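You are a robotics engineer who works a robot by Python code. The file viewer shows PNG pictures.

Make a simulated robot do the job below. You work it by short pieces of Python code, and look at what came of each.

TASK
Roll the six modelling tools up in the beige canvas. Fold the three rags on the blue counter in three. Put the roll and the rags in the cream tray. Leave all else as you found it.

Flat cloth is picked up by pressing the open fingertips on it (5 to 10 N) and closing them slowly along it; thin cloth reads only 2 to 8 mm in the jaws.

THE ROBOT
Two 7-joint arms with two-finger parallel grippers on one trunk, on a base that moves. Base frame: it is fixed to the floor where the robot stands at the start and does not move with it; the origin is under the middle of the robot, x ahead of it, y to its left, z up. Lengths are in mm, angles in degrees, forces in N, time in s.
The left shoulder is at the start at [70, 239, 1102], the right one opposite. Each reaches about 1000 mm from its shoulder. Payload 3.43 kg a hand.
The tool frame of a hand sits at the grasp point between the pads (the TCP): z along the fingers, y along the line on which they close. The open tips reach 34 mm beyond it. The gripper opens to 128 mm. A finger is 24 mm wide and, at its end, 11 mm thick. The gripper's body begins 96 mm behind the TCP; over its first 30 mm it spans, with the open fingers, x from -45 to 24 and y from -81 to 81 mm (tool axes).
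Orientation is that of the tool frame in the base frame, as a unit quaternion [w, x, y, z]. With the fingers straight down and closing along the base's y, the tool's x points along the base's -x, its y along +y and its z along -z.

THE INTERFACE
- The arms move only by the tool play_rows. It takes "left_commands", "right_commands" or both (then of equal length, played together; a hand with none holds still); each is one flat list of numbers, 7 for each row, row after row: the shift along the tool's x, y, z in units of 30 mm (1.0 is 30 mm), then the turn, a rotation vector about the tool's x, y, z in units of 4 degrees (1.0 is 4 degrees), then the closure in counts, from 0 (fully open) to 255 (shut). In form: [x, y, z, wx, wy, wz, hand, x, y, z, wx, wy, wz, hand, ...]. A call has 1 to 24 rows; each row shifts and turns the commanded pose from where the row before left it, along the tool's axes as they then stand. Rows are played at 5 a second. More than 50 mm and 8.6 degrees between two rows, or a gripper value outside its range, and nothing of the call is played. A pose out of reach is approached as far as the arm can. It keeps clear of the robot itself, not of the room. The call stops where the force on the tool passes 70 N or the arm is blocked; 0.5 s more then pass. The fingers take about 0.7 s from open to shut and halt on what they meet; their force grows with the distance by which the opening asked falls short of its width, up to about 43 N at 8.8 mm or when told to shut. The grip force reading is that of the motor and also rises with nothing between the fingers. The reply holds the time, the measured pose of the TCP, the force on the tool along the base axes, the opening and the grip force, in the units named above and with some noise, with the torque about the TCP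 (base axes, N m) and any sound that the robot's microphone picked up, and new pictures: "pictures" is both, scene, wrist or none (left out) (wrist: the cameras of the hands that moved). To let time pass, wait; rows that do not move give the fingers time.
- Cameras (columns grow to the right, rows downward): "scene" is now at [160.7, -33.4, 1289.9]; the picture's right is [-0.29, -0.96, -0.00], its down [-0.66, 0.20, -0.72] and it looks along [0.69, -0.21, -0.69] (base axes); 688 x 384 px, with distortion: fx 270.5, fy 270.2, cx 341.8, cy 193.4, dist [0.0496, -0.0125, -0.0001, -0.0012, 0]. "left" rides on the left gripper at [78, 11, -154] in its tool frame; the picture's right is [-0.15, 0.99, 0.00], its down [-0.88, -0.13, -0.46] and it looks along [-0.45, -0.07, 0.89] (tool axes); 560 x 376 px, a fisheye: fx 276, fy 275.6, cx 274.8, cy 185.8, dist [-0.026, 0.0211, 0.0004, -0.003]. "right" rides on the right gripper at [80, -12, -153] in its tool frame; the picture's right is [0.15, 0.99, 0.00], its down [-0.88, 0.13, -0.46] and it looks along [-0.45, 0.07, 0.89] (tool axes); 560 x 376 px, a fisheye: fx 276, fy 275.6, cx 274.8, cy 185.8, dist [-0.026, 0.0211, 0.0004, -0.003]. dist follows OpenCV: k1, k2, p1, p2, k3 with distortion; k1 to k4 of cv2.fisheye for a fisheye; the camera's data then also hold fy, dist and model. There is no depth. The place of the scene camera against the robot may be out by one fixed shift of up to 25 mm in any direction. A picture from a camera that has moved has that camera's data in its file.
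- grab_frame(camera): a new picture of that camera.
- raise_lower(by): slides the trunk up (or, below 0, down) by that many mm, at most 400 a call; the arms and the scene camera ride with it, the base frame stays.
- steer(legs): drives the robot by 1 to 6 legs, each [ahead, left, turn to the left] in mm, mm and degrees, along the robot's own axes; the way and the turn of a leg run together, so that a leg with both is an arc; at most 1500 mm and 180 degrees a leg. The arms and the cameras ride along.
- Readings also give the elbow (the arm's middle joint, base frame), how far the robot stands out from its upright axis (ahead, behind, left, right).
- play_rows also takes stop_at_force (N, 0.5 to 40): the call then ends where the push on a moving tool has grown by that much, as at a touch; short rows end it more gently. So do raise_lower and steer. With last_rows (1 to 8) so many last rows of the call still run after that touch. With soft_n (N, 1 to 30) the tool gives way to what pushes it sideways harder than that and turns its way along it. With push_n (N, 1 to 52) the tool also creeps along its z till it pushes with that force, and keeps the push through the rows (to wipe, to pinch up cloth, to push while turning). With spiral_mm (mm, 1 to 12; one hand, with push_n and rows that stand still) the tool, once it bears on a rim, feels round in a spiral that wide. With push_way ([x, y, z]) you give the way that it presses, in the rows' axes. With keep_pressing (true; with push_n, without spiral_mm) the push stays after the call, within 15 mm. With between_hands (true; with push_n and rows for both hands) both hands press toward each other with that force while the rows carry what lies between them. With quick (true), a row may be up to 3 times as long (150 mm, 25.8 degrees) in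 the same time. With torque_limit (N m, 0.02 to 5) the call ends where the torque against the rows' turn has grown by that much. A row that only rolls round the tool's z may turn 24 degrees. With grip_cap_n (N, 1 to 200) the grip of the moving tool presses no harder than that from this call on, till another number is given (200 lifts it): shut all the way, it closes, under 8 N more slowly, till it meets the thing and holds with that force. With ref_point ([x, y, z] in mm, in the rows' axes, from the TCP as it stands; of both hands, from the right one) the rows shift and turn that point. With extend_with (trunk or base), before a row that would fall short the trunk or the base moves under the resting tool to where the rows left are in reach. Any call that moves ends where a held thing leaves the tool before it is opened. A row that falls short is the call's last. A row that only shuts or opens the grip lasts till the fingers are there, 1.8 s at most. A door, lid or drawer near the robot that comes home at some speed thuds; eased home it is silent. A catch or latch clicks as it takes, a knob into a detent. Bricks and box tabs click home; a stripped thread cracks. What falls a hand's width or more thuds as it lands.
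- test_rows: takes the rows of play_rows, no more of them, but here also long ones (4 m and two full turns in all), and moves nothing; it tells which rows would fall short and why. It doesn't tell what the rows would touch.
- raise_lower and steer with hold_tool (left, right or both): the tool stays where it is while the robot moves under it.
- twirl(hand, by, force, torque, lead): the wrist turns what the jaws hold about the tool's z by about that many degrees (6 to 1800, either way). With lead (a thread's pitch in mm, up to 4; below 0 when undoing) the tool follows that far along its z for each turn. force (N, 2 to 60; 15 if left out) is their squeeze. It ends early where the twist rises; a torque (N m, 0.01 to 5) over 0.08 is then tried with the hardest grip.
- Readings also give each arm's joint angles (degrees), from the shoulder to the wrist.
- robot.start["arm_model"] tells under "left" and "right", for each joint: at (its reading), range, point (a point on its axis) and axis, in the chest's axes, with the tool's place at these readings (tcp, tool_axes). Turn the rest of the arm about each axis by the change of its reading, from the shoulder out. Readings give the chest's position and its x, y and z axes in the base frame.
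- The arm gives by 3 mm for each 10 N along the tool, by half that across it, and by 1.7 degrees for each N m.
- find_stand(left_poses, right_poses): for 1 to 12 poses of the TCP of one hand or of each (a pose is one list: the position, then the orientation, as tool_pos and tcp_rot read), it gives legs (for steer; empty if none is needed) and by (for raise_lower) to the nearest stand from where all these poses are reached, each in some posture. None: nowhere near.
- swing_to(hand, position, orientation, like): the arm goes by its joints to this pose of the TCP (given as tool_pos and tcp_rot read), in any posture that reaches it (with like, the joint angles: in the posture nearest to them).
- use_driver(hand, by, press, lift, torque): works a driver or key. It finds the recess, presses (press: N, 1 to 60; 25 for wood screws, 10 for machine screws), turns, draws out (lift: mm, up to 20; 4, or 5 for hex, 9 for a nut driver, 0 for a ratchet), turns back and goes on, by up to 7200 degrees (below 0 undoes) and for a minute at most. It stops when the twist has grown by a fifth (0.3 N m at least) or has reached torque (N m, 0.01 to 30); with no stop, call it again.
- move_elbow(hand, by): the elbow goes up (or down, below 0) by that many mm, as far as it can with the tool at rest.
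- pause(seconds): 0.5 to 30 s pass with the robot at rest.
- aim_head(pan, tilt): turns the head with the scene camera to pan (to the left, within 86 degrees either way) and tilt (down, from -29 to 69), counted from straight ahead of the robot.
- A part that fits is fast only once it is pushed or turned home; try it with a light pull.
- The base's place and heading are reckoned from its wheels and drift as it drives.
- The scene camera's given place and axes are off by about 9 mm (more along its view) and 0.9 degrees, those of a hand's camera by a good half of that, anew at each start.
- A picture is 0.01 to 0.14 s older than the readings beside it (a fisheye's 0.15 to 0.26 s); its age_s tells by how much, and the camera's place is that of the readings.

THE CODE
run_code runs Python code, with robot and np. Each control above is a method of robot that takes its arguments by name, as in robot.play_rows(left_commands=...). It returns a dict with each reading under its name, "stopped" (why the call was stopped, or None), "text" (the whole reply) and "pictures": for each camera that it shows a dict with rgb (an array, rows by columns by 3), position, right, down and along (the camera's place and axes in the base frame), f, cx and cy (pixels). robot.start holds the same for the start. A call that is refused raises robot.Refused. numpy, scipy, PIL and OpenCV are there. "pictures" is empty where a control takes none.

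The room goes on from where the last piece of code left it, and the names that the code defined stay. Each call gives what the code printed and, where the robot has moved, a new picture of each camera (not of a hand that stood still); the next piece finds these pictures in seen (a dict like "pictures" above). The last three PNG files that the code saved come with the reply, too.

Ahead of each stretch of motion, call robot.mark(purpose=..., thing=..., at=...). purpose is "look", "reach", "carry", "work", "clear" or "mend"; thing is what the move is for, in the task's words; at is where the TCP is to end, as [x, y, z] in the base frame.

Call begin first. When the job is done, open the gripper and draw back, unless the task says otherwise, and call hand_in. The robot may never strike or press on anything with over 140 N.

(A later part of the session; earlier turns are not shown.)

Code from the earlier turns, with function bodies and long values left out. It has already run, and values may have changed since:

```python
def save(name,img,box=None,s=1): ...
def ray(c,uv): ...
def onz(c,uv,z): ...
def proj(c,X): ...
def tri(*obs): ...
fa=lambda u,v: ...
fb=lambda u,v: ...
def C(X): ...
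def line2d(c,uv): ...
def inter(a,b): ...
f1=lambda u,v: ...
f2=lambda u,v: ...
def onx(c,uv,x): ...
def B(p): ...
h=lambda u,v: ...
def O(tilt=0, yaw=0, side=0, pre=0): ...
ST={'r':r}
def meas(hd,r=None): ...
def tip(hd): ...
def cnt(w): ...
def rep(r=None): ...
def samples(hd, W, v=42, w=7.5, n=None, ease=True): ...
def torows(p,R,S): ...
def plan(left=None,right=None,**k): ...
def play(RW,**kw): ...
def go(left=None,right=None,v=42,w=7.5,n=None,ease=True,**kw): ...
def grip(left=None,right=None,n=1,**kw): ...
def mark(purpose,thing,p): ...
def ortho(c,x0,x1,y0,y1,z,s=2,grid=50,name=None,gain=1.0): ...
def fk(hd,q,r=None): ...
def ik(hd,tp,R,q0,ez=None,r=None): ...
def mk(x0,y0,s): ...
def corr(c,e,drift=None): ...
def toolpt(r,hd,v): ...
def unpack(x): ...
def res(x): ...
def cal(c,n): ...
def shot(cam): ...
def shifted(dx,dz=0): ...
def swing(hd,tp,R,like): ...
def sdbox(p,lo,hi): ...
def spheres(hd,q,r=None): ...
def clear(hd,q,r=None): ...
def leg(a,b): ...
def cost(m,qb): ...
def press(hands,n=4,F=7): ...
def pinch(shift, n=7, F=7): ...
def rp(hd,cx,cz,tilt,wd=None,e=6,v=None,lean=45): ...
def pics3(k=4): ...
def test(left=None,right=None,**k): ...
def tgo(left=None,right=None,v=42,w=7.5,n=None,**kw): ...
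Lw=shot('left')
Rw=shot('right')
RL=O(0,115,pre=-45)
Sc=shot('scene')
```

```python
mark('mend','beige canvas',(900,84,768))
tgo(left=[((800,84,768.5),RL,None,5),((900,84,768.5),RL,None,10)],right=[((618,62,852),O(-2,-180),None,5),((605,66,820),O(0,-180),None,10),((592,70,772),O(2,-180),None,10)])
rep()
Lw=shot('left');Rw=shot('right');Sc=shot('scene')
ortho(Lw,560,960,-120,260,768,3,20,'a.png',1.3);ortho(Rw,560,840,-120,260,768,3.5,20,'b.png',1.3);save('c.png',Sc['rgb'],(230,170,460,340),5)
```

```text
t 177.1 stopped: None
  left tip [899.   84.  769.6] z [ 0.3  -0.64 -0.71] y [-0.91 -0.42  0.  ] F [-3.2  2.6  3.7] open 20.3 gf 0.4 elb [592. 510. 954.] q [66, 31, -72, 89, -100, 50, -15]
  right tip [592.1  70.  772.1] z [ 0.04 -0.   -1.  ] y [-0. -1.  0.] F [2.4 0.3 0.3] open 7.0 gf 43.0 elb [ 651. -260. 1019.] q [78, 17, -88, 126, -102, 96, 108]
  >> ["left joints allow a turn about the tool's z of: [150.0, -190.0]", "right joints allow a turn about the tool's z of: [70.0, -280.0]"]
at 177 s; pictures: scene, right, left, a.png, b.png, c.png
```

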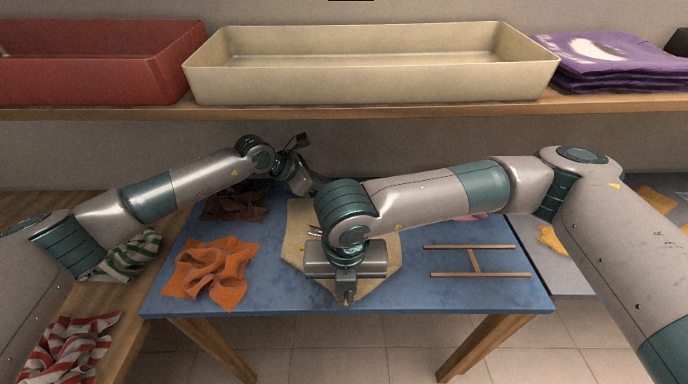

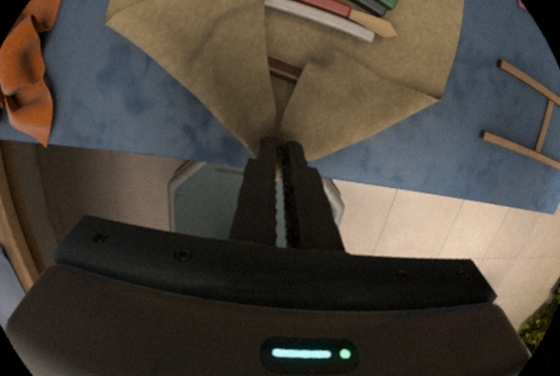

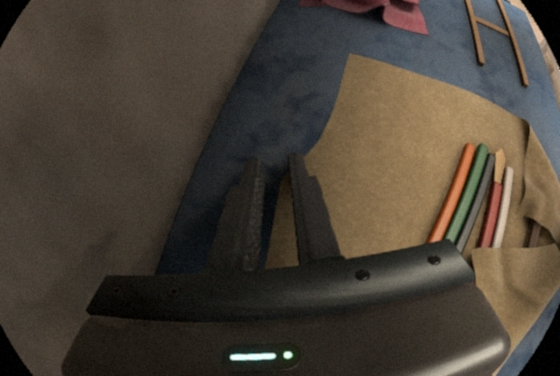

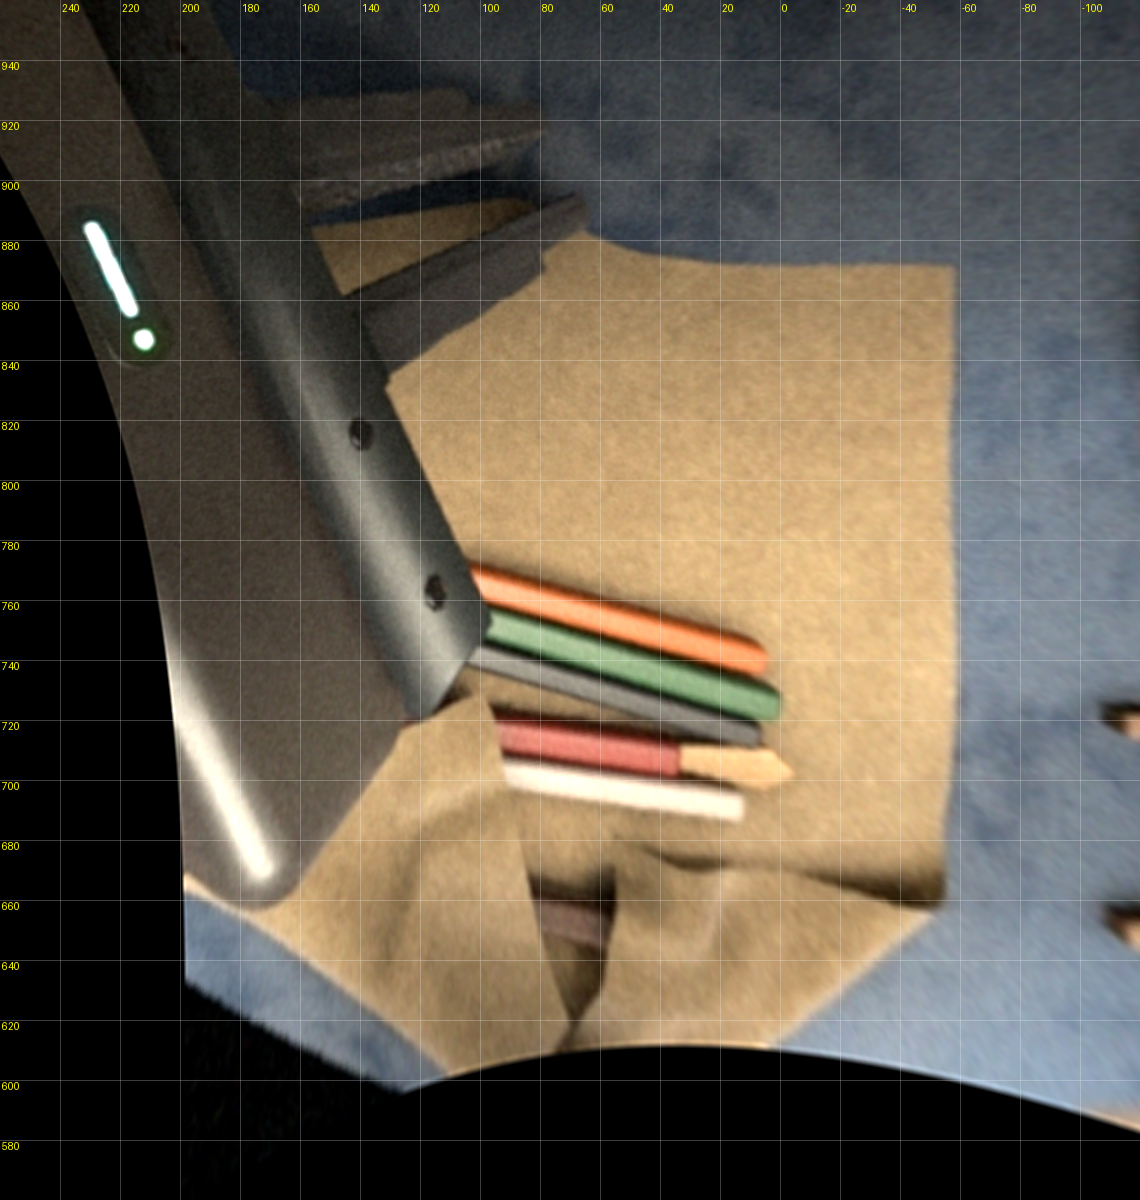

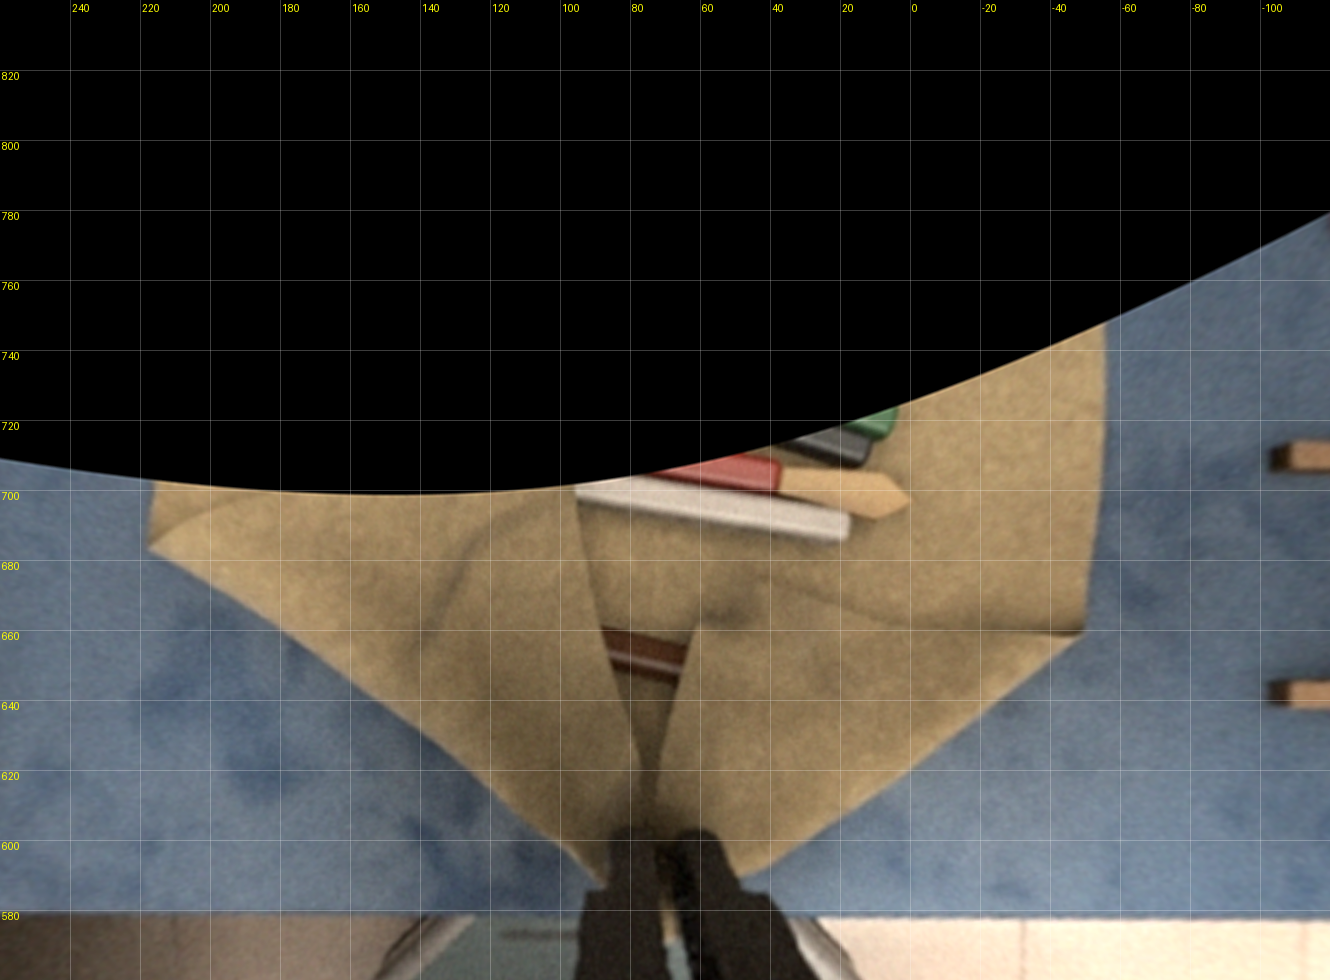

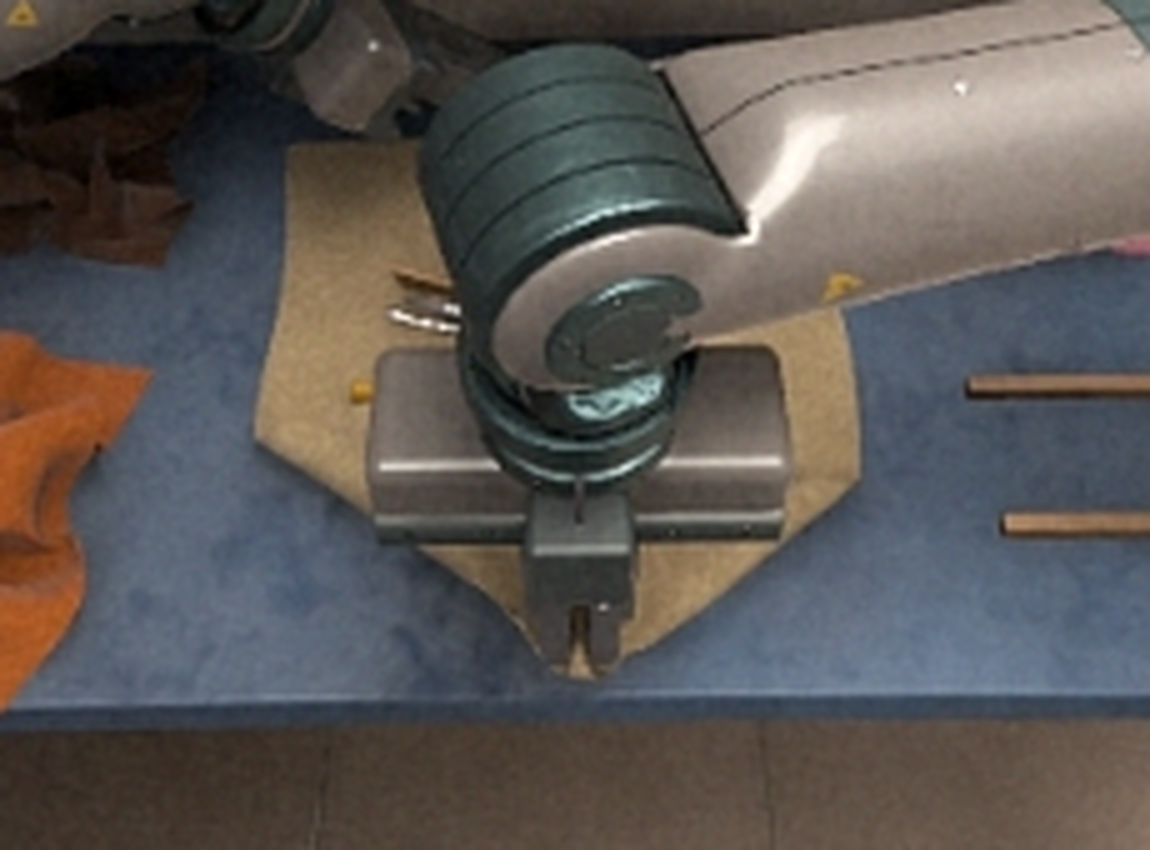

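```python
HP=np.array([[x,y,z] for x in (-45,24) for y in (-81,81) for z in (-96,-156)]+[[103,y,z] for y in (-35,35) for z in (-135,-180)]+[[-90,y,z] for y in (-22,22) for z in (-125,-170)],float)
SH=([768,-1500,1062],[1000,1500,1160])
def room(hd,W,shelf=True,**k):
    S=samples(hd,W,**k); m=[1e9]*3
    for p,R,g in S:
        w_=p+R.apply([0,0,-236]); P_=p+R.apply(HP)
        m[0]=min(m[0],sdbox(w_,*SH)-72,sdbox(P_,*SH).min()); m[1]=min(m[1],960-P_[:,0].max(),960-w_[0]-65)
        m[2]=min(m[2],sdbox(P_,[573,-1500,600],[975,1500,772]).min())
    return np.round(m)
def tgo(left=None,right=None,v=42,w=7.5,n=None,shelf=True,**kw):
    for hd,W in (('left',left),('right',right)):
        if W:
            m=room(hd,W,v=v,w=w,n=n)
            assert (m[0]>-1 or not shelf) and m[1]>0 and m[2]>0,(hd,'shelf,wall,table',m)
    assert test(left,right,v=v,w=w,n=n),'not in reach'
    return go(left,right,v=v,w=w,n=n,**kw)
mark('mend','beige canvas',(706,119,778))
grip(right=24)
tgo(left=[((890,88,792),RL,22),((770,112,812),O(10,140,pre=-28),26),((706,119,800),O(5,180),30),((706,119,781),None,30,8)],
    right=[((590,66,795),None,26),((610,-40,812),O(2,-180),28),((630,-95,815),O(2,-180),28),((632,-98,815),None,None,1)])
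rep()
Lw=shot('left');Rw=shot('right');Sc=shot('scene')
ortho(Lw,560,840,-120,260,770,3.5,20,'a.png',1.3);ortho(Rw,560,840,-120,260,770,3.5,20,'b.png',1.3);save('c.png',Sc['rgb'],(230,170,460,340),5)
```

```text
Traceback (most recent call last):
  File "code49", line 20, in <module>
    tgo(left=[((890,88,792),RL,22),((770,112,812),O(10,140,pre=-28),26),((706,119,800),O(5,180),30),((706,119,781),None,30,8)],
    ~~~^^^^^^^^^^^^^^^^^^^^^^^^^^^^^^^^^^^^^^^^^^^^^^^^^^^^^^^^^^^^^^^^^^^^^^^^^^^^^^^^^^^^^^^^^^^^^^^^^^^^^^^^^^^^^^^^^^^^^^^^
  File "code49", line 15, in tgo
    assert (m[0]>-1 or not shelf) and m[1]>0 and m[2]>0,(hd,'shelf,wall,table',m)
           ^^^^^^^^^^^^^^^^^^^^^^^^^^^^^^^^^^^^^^^^^^^^
AssertionError: ('left', 'shelf,wall,table', array([-10.,  27.,  68.]))
at 178 s; pictures: scene, right
```

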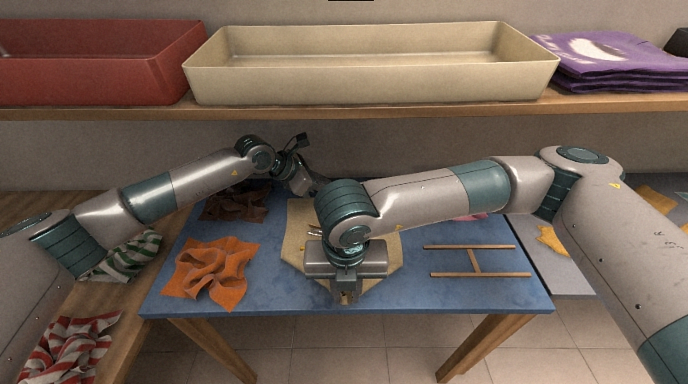

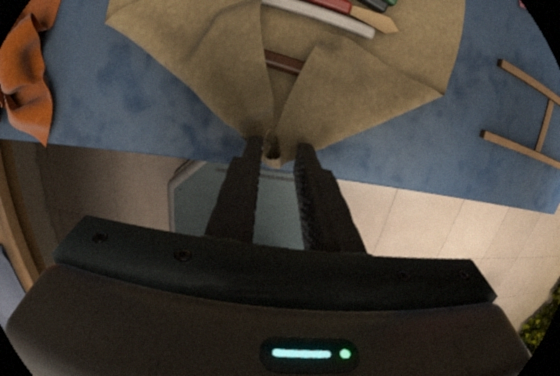

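```python
tgo(left=[((888,88,786),RL,22),((790,105,800),O(10,125,pre=-42),26),((730,117,805),O(12,160,pre=-14),28),((706,119,797),O(5,180),30),((706,119,781),None,30,8)],
    right=[((590,66,795),None,26),((610,-40,812),O(2,-180),28),((630,-95,815),O(2,-180),28),((632,-98,815),None,None,0.6)])
rep()
Lw=shot('left');Rw=shot('right');Sc=shot('scene')
ortho(Lw,560,840,-120,260,770,3.5,20,'a.png',1.3);ortho(Rw,560,840,-120,260,770,3.5,20,'b.png',1.3);save('c.png',Sc['rgb'],(230,170,460,340),5)
```

```text
t 182.2 stopped: None
  left tip [706.9 118.9 778.8] z [ 0.09  0.   -1.  ] y [-0. -1. -0.] F [-1.5  0.9  0.9] open 29.2 gf 0.0 elb [ 634.  450. 1001.] q [75, 23, -79, 113, -107, 99, 87]
  right tip [632.7 -97.9 814.6] z [ 0.03  0.   -1.  ] y [ 0. -1. -0.] F [-0.6  0.8  0. ] open 26.9 gf 0.1 elb [ 575. -431. 1060.] q [82, 43, -83, 131, -95, 95, 88]
  >> ["left joints allow a turn about the tool's z of: [260.0, -90.0]", "right joints allow a turn about the tool's z of: [80.0, -260.0]"]
at 182 s; pictures: scene, right, left, a.png, b.png, c.png
```

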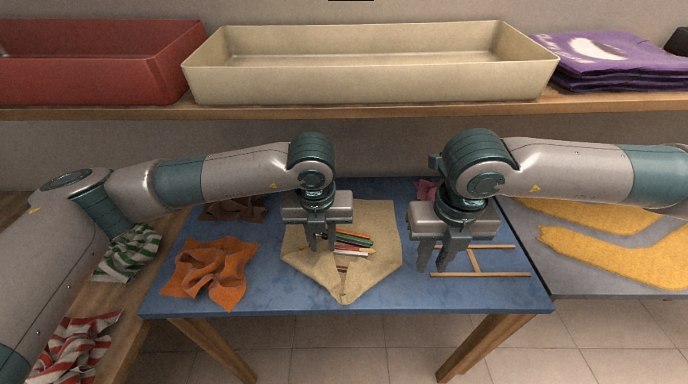

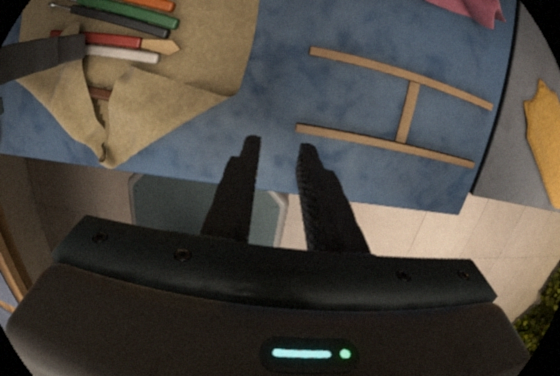

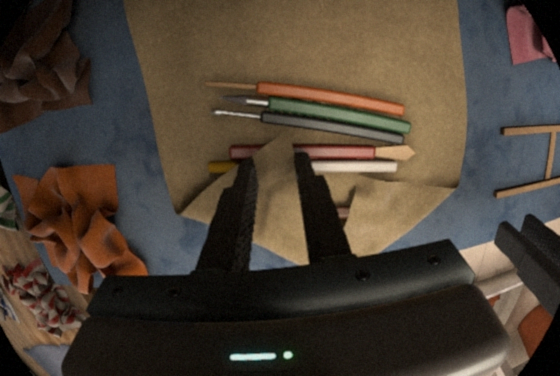

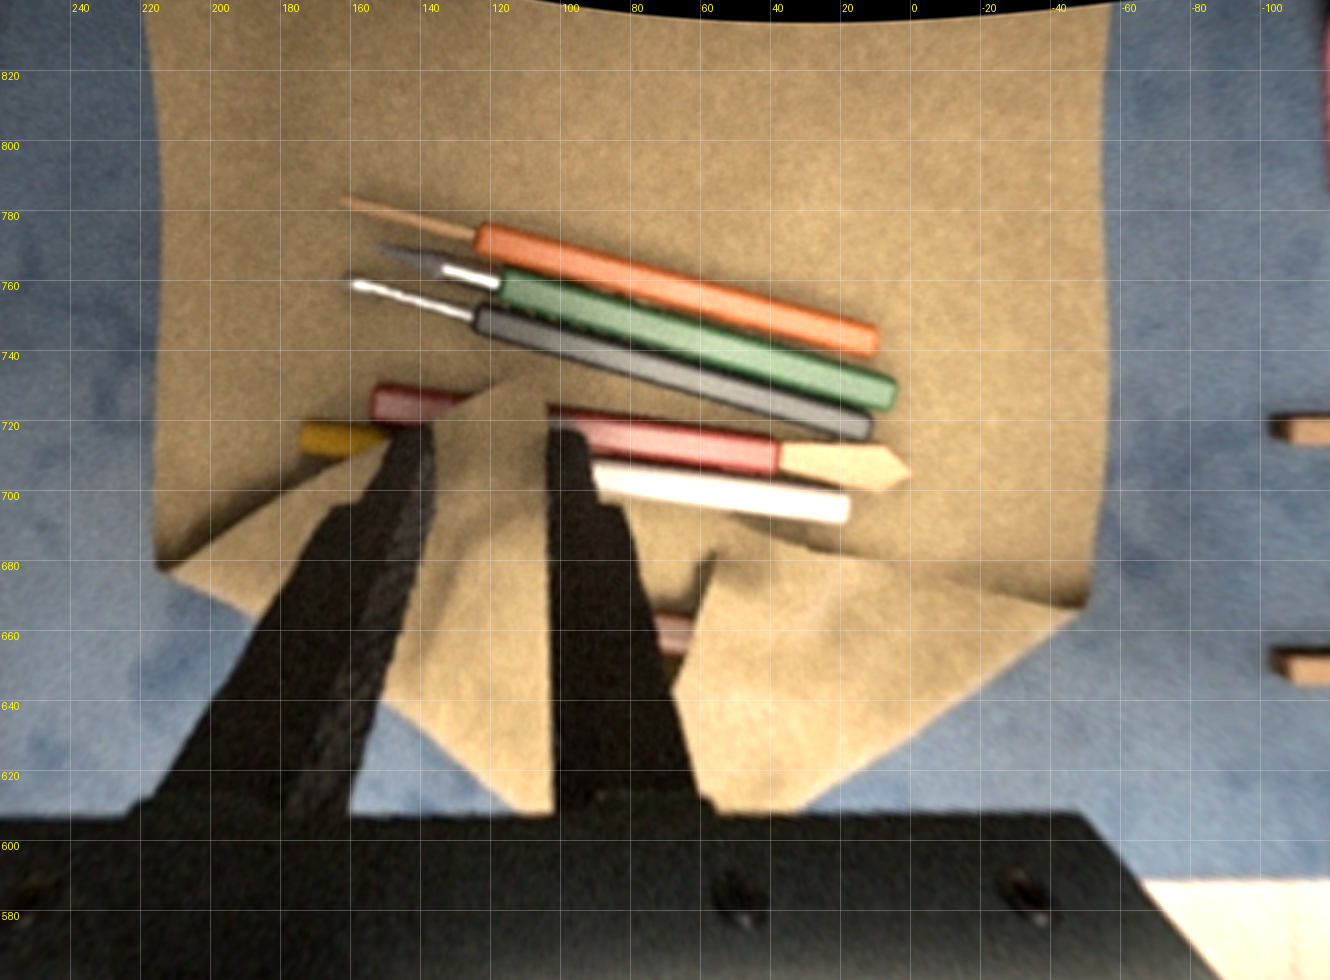

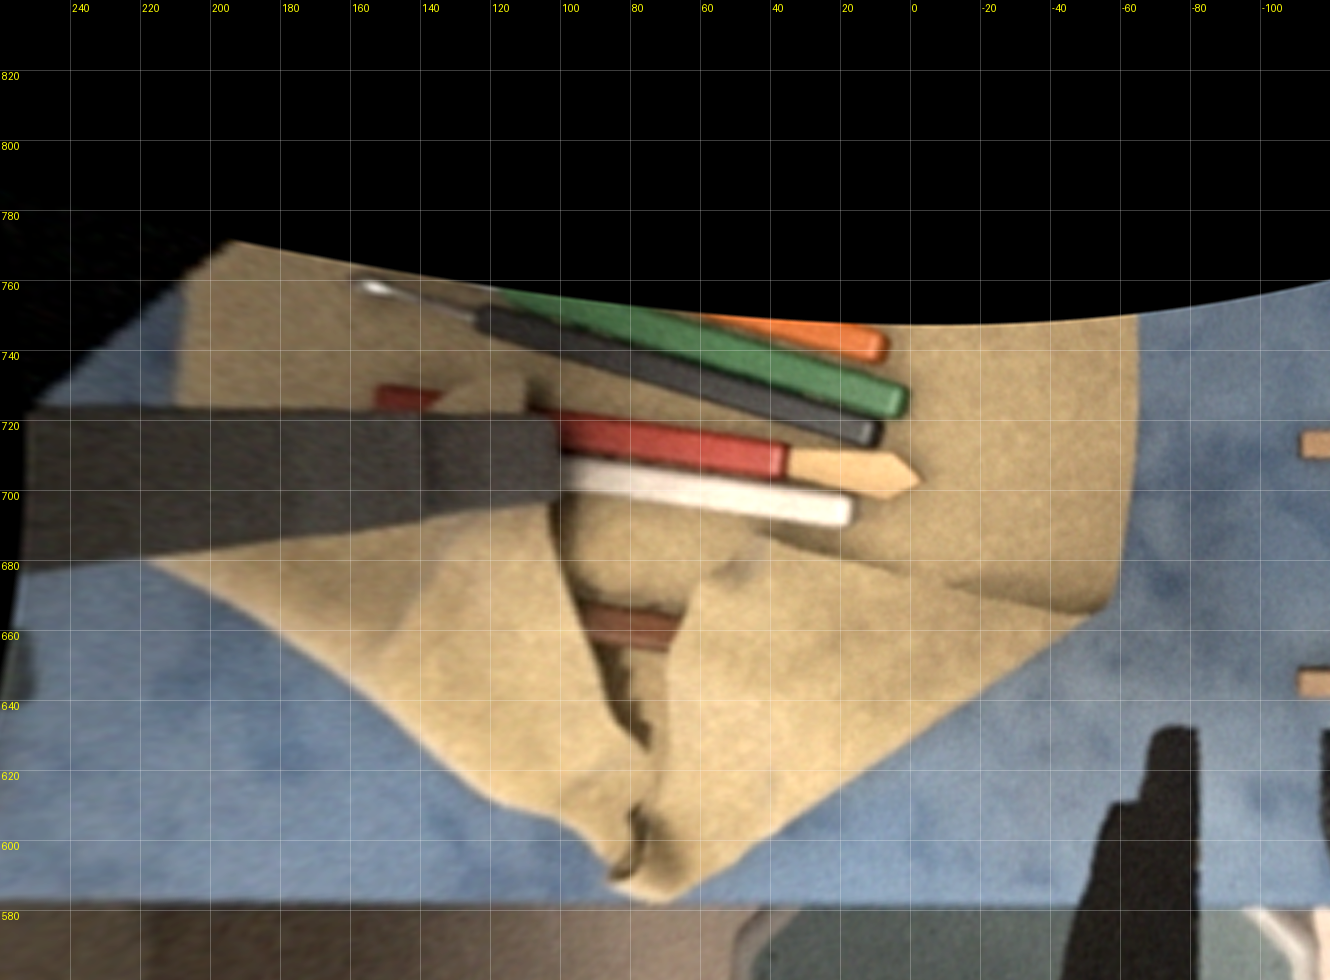

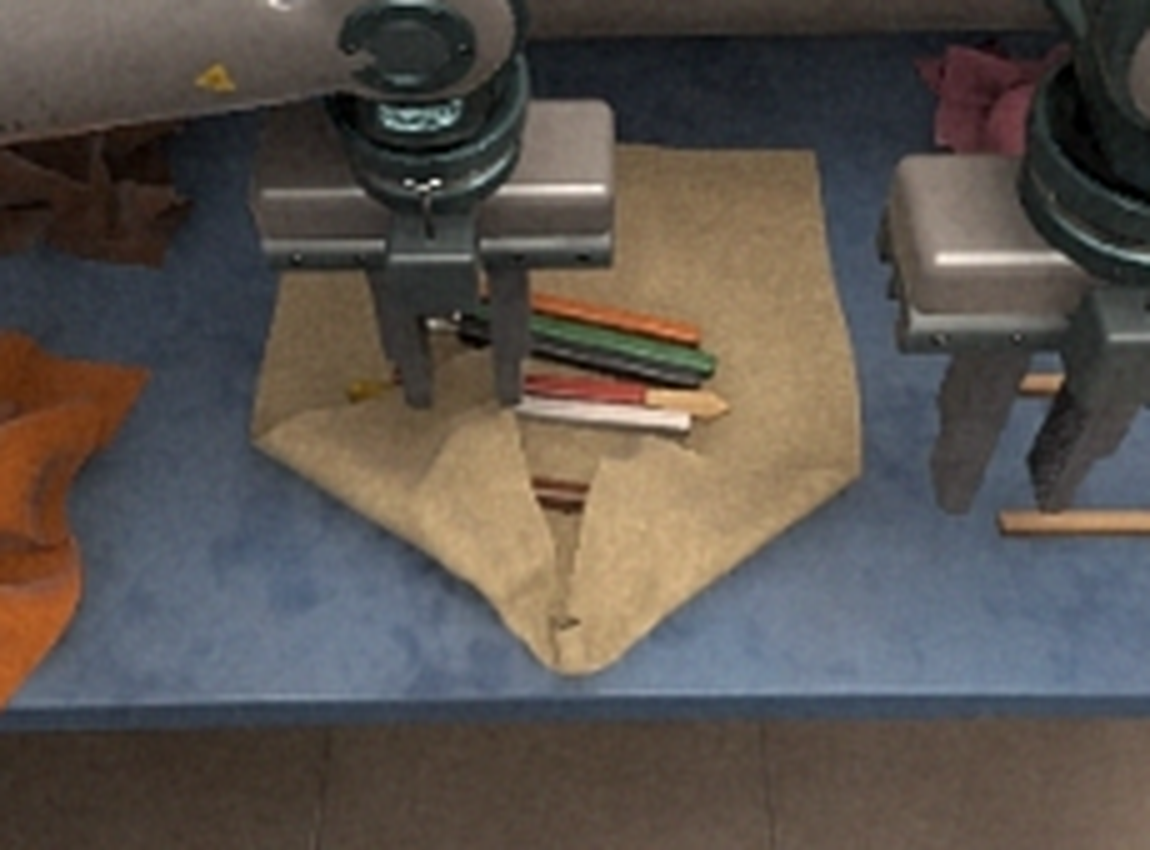

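```python
mark('mend','beige canvas',(588,210,770))
go(left=[((708,124,775),None,28,3)],n=3,ease=False)
press(['left'],n=3,F=4); pinch({'left':(0,0,0)},F=4); print(ST['r']['left_opening'],tip('left'))
tgo(left=[((700,130,800),O(4,180)),((650,166,835),O(1,170)),((605,200,805),O(0,160)),((586,215,770),O(0,160))],v=24)
rep()
tgo(right=[((655,15,805),O(2,-180),28),((660,36,785),O(2,-180),28,10)],v=30)
rep()
Lw=shot('left');Rw=shot('right');Sc=shot('scene')
ortho(Lw,560,840,-120,260,770,3.5,20,'a.png',1.3);ortho(Rw,560,840,-120,260,770,3.5,20,'b.png',1.3);save('c.png',Sc['rgb'],(230,170,460,340),5)
```

```text
2.0 [707.86304043 124.07493761 773.04195476]
t 195.0 stopped: None
  left tip [586.5 215.3 769.4] z [-0.  0. -1.] y [-0.34 -0.94 -0.  ] F [0.2 1.1 0.9] open 2.0 gf 43.2 elb [ 588.  552. 1022.] q [77, 38, -86, 135, -100, 94, 76]
  right tip [632.7 -97.3 814.7] z [ 0.03  0.   -1.  ] y [ 0. -1. -0.] F [-0.4  0.5  0.3] open 26.9 gf 0.0 elb [ 575. -431. 1060.] q [82, 42, -83, 131, -95, 95, 88]
  >> ["left joints allow a turn about the tool's z of: [250.0, -100.0]"]
t 197.6 stopped: None
  left tip [586.5 215.5 769.3] z [-0.  0. -1.] y [-0.34 -0.94 -0.  ] F [-0.1  0.4  0.6] open 2.0 gf 43.1 elb [ 588.  552. 1022.] q [77, 38, -86, 135, -100, 94, 76]
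  right tip [659.5  36.1 784.9] z [ 0.03  0.   -1.  ] y [-0. -1. -0.] F [0.1 0.3 0.1] open 26.9 gf 0.1 elb [ 643. -302. 1037.] q [81, 23, -86, 118, -100, 94, 95]
  >> ["right joints allow a turn about the tool's z of: [80.0, -260.0]"]
at 198 s; pictures: scene, right, left, a.png, b.png, c.png
```

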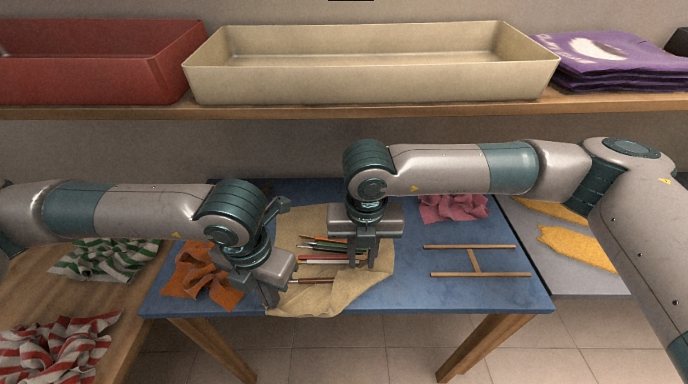

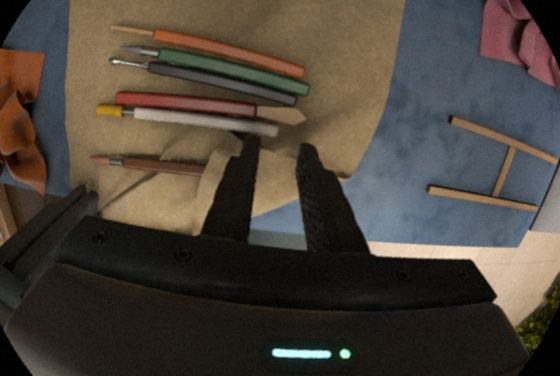

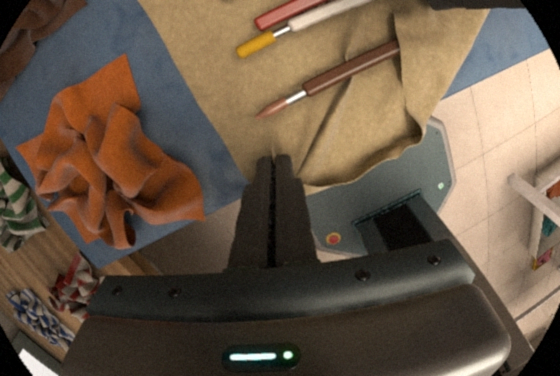

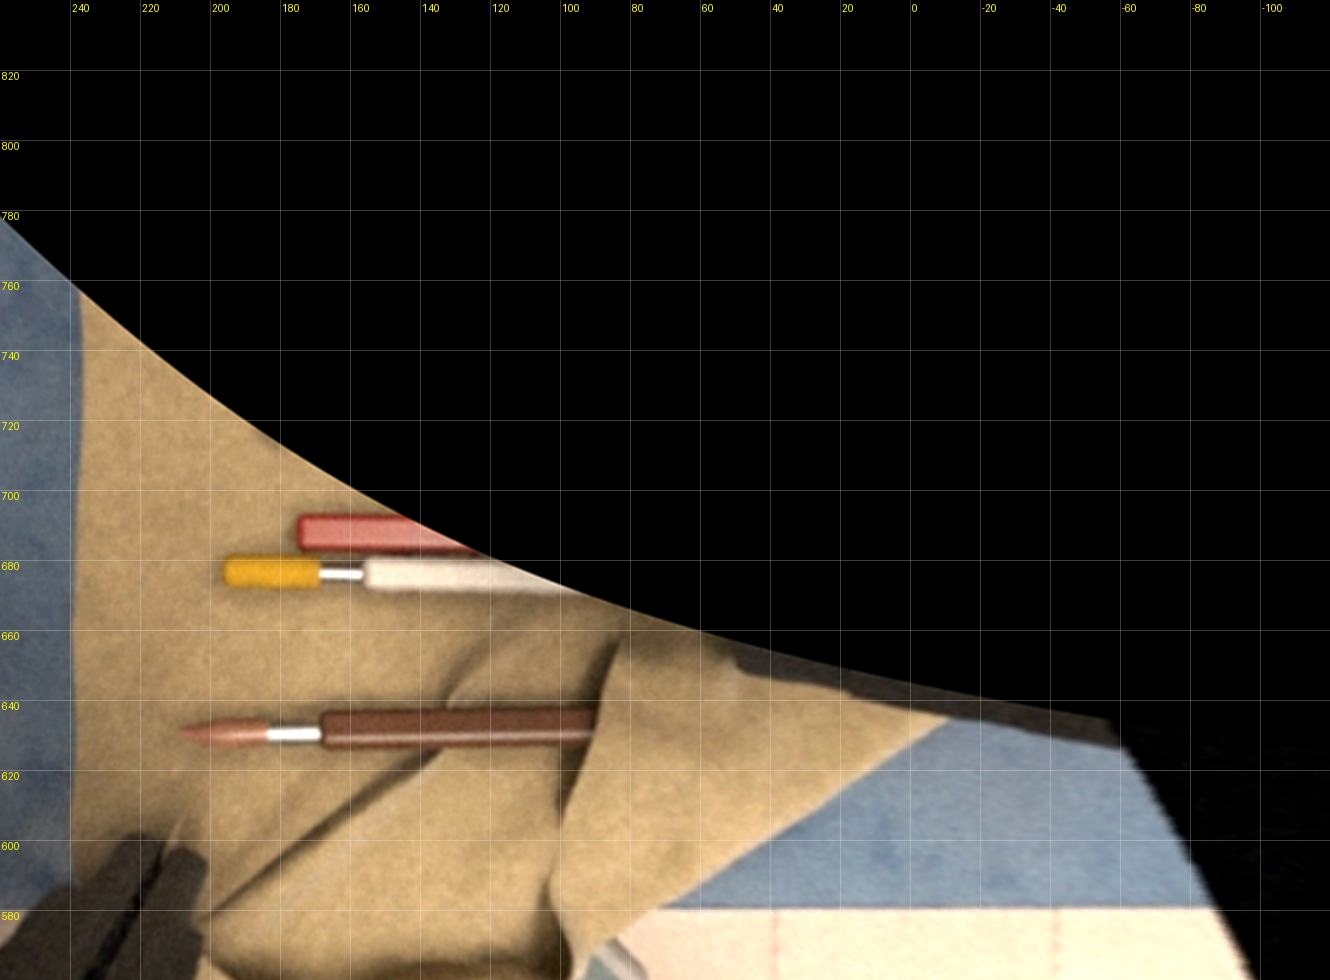

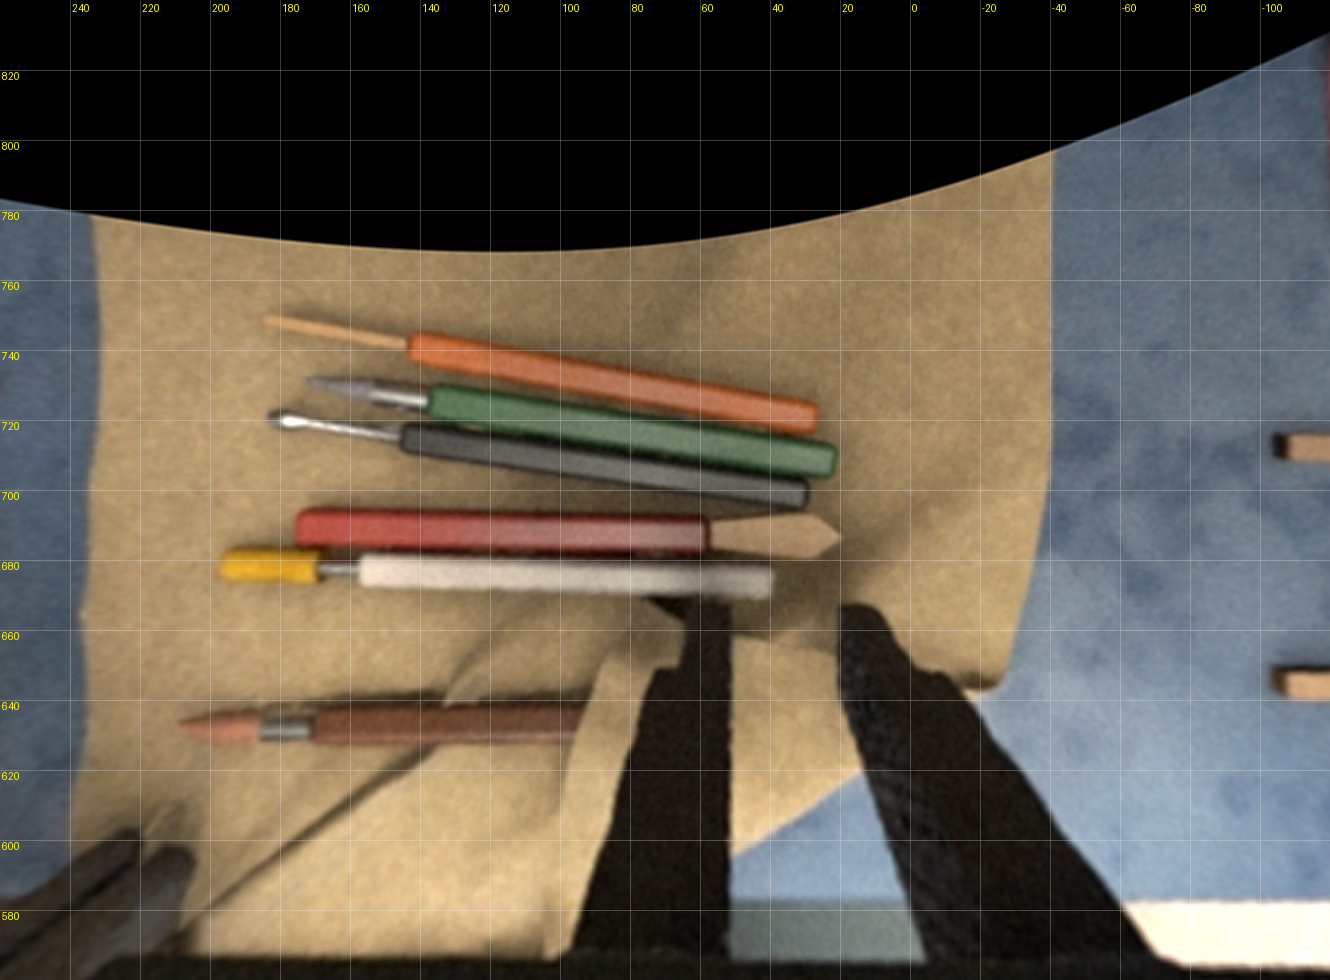

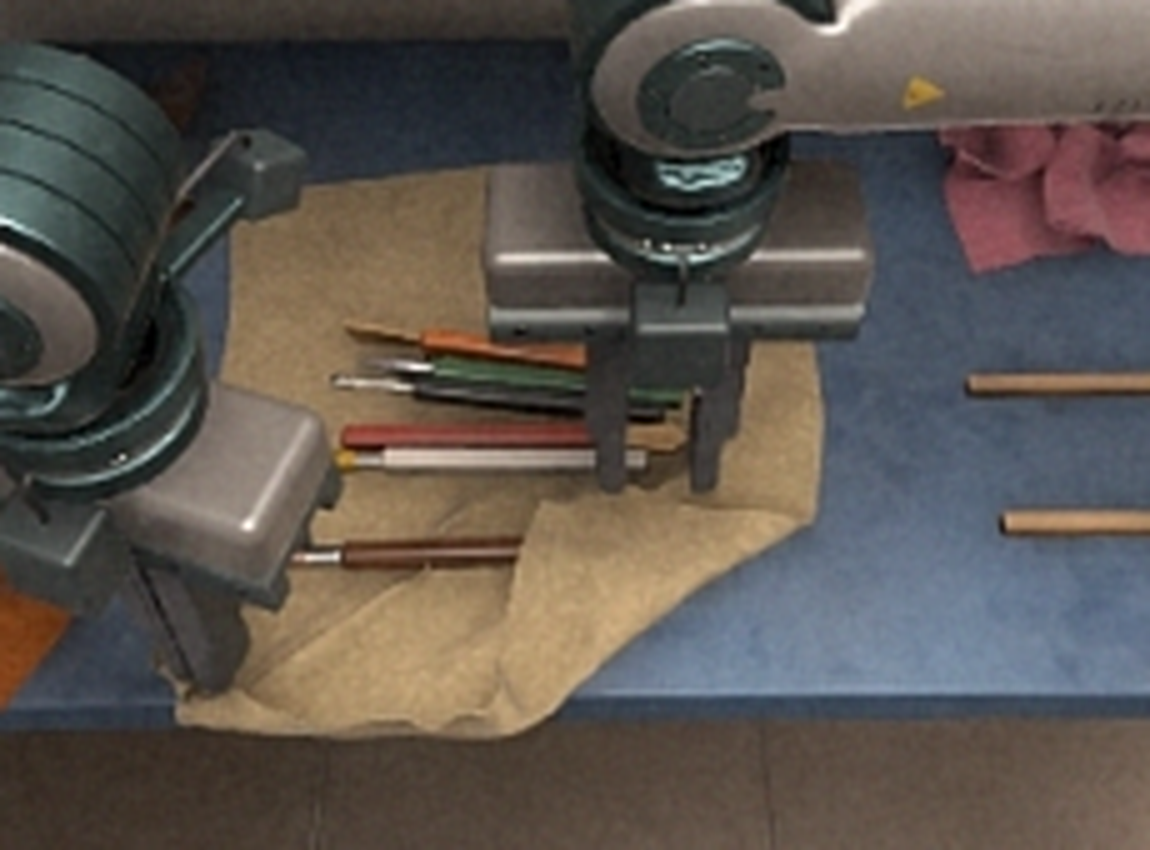

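```python
mark('mend','beige canvas',(636,70,774))
tgo(left=[((590,217,775),O(0,165,side=-28))],right=[((640,62,790),O(2,-180),26),((636,70,777),None,26,8)],v=20,w=6)
press(['right'],n=3,F=4); pinch({'right':(0,0,0)},F=4); print(ST['r']['right_opening'],tip('right'))
mark('mend','beige canvas',(585,-25,772))
tgo(right=[((632,64,797),O(2,-180)),((605,28,822),O(1,-175)),((586,-5,800),O(0,-170)),((584,-22,772),O(0,-170))],v=22)
rep()
Lw=shot('left');Rw=shot('right');Sc=shot('scene')
ortho(Lw,540,840,-120,280,768,3.5,20,'a.png',1.3);ortho(Sc,520,920,-120,280,763,3,20,'b.png',1.2);save('c.png',Sc['rgb'],(230,170,460,340),5)
```

```text
0.0 [636.1170695   69.82477064 771.52483903]
t 216.4 stopped: None
  left tip [589.8 215.9 774.9] z [ 0.01 -0.47 -0.88] y [-0.26 -0.86  0.45] F [ 0.1  1.3 -0.1] open 2.0 gf 43.3 elb [ 474.  660. 1005.] q [66, 58, -78, 136, -98, 66, 60]
  right tip [584.5 -22.  771.3] z [-0.01 -0.   -1.  ] y [ 0.18 -0.98  0.  ] F [-0.   0.5  0.4] open 0.0 gf 33.2 elb [ 615. -358. 1018.] q [77, 31, -86, 133, -100, 95, 91]
  >> ["right joints allow a turn about the tool's z of: [80.0, -260.0]"]
at 216 s; pictures: scene, right, left, a.png, b.png, c.png
```

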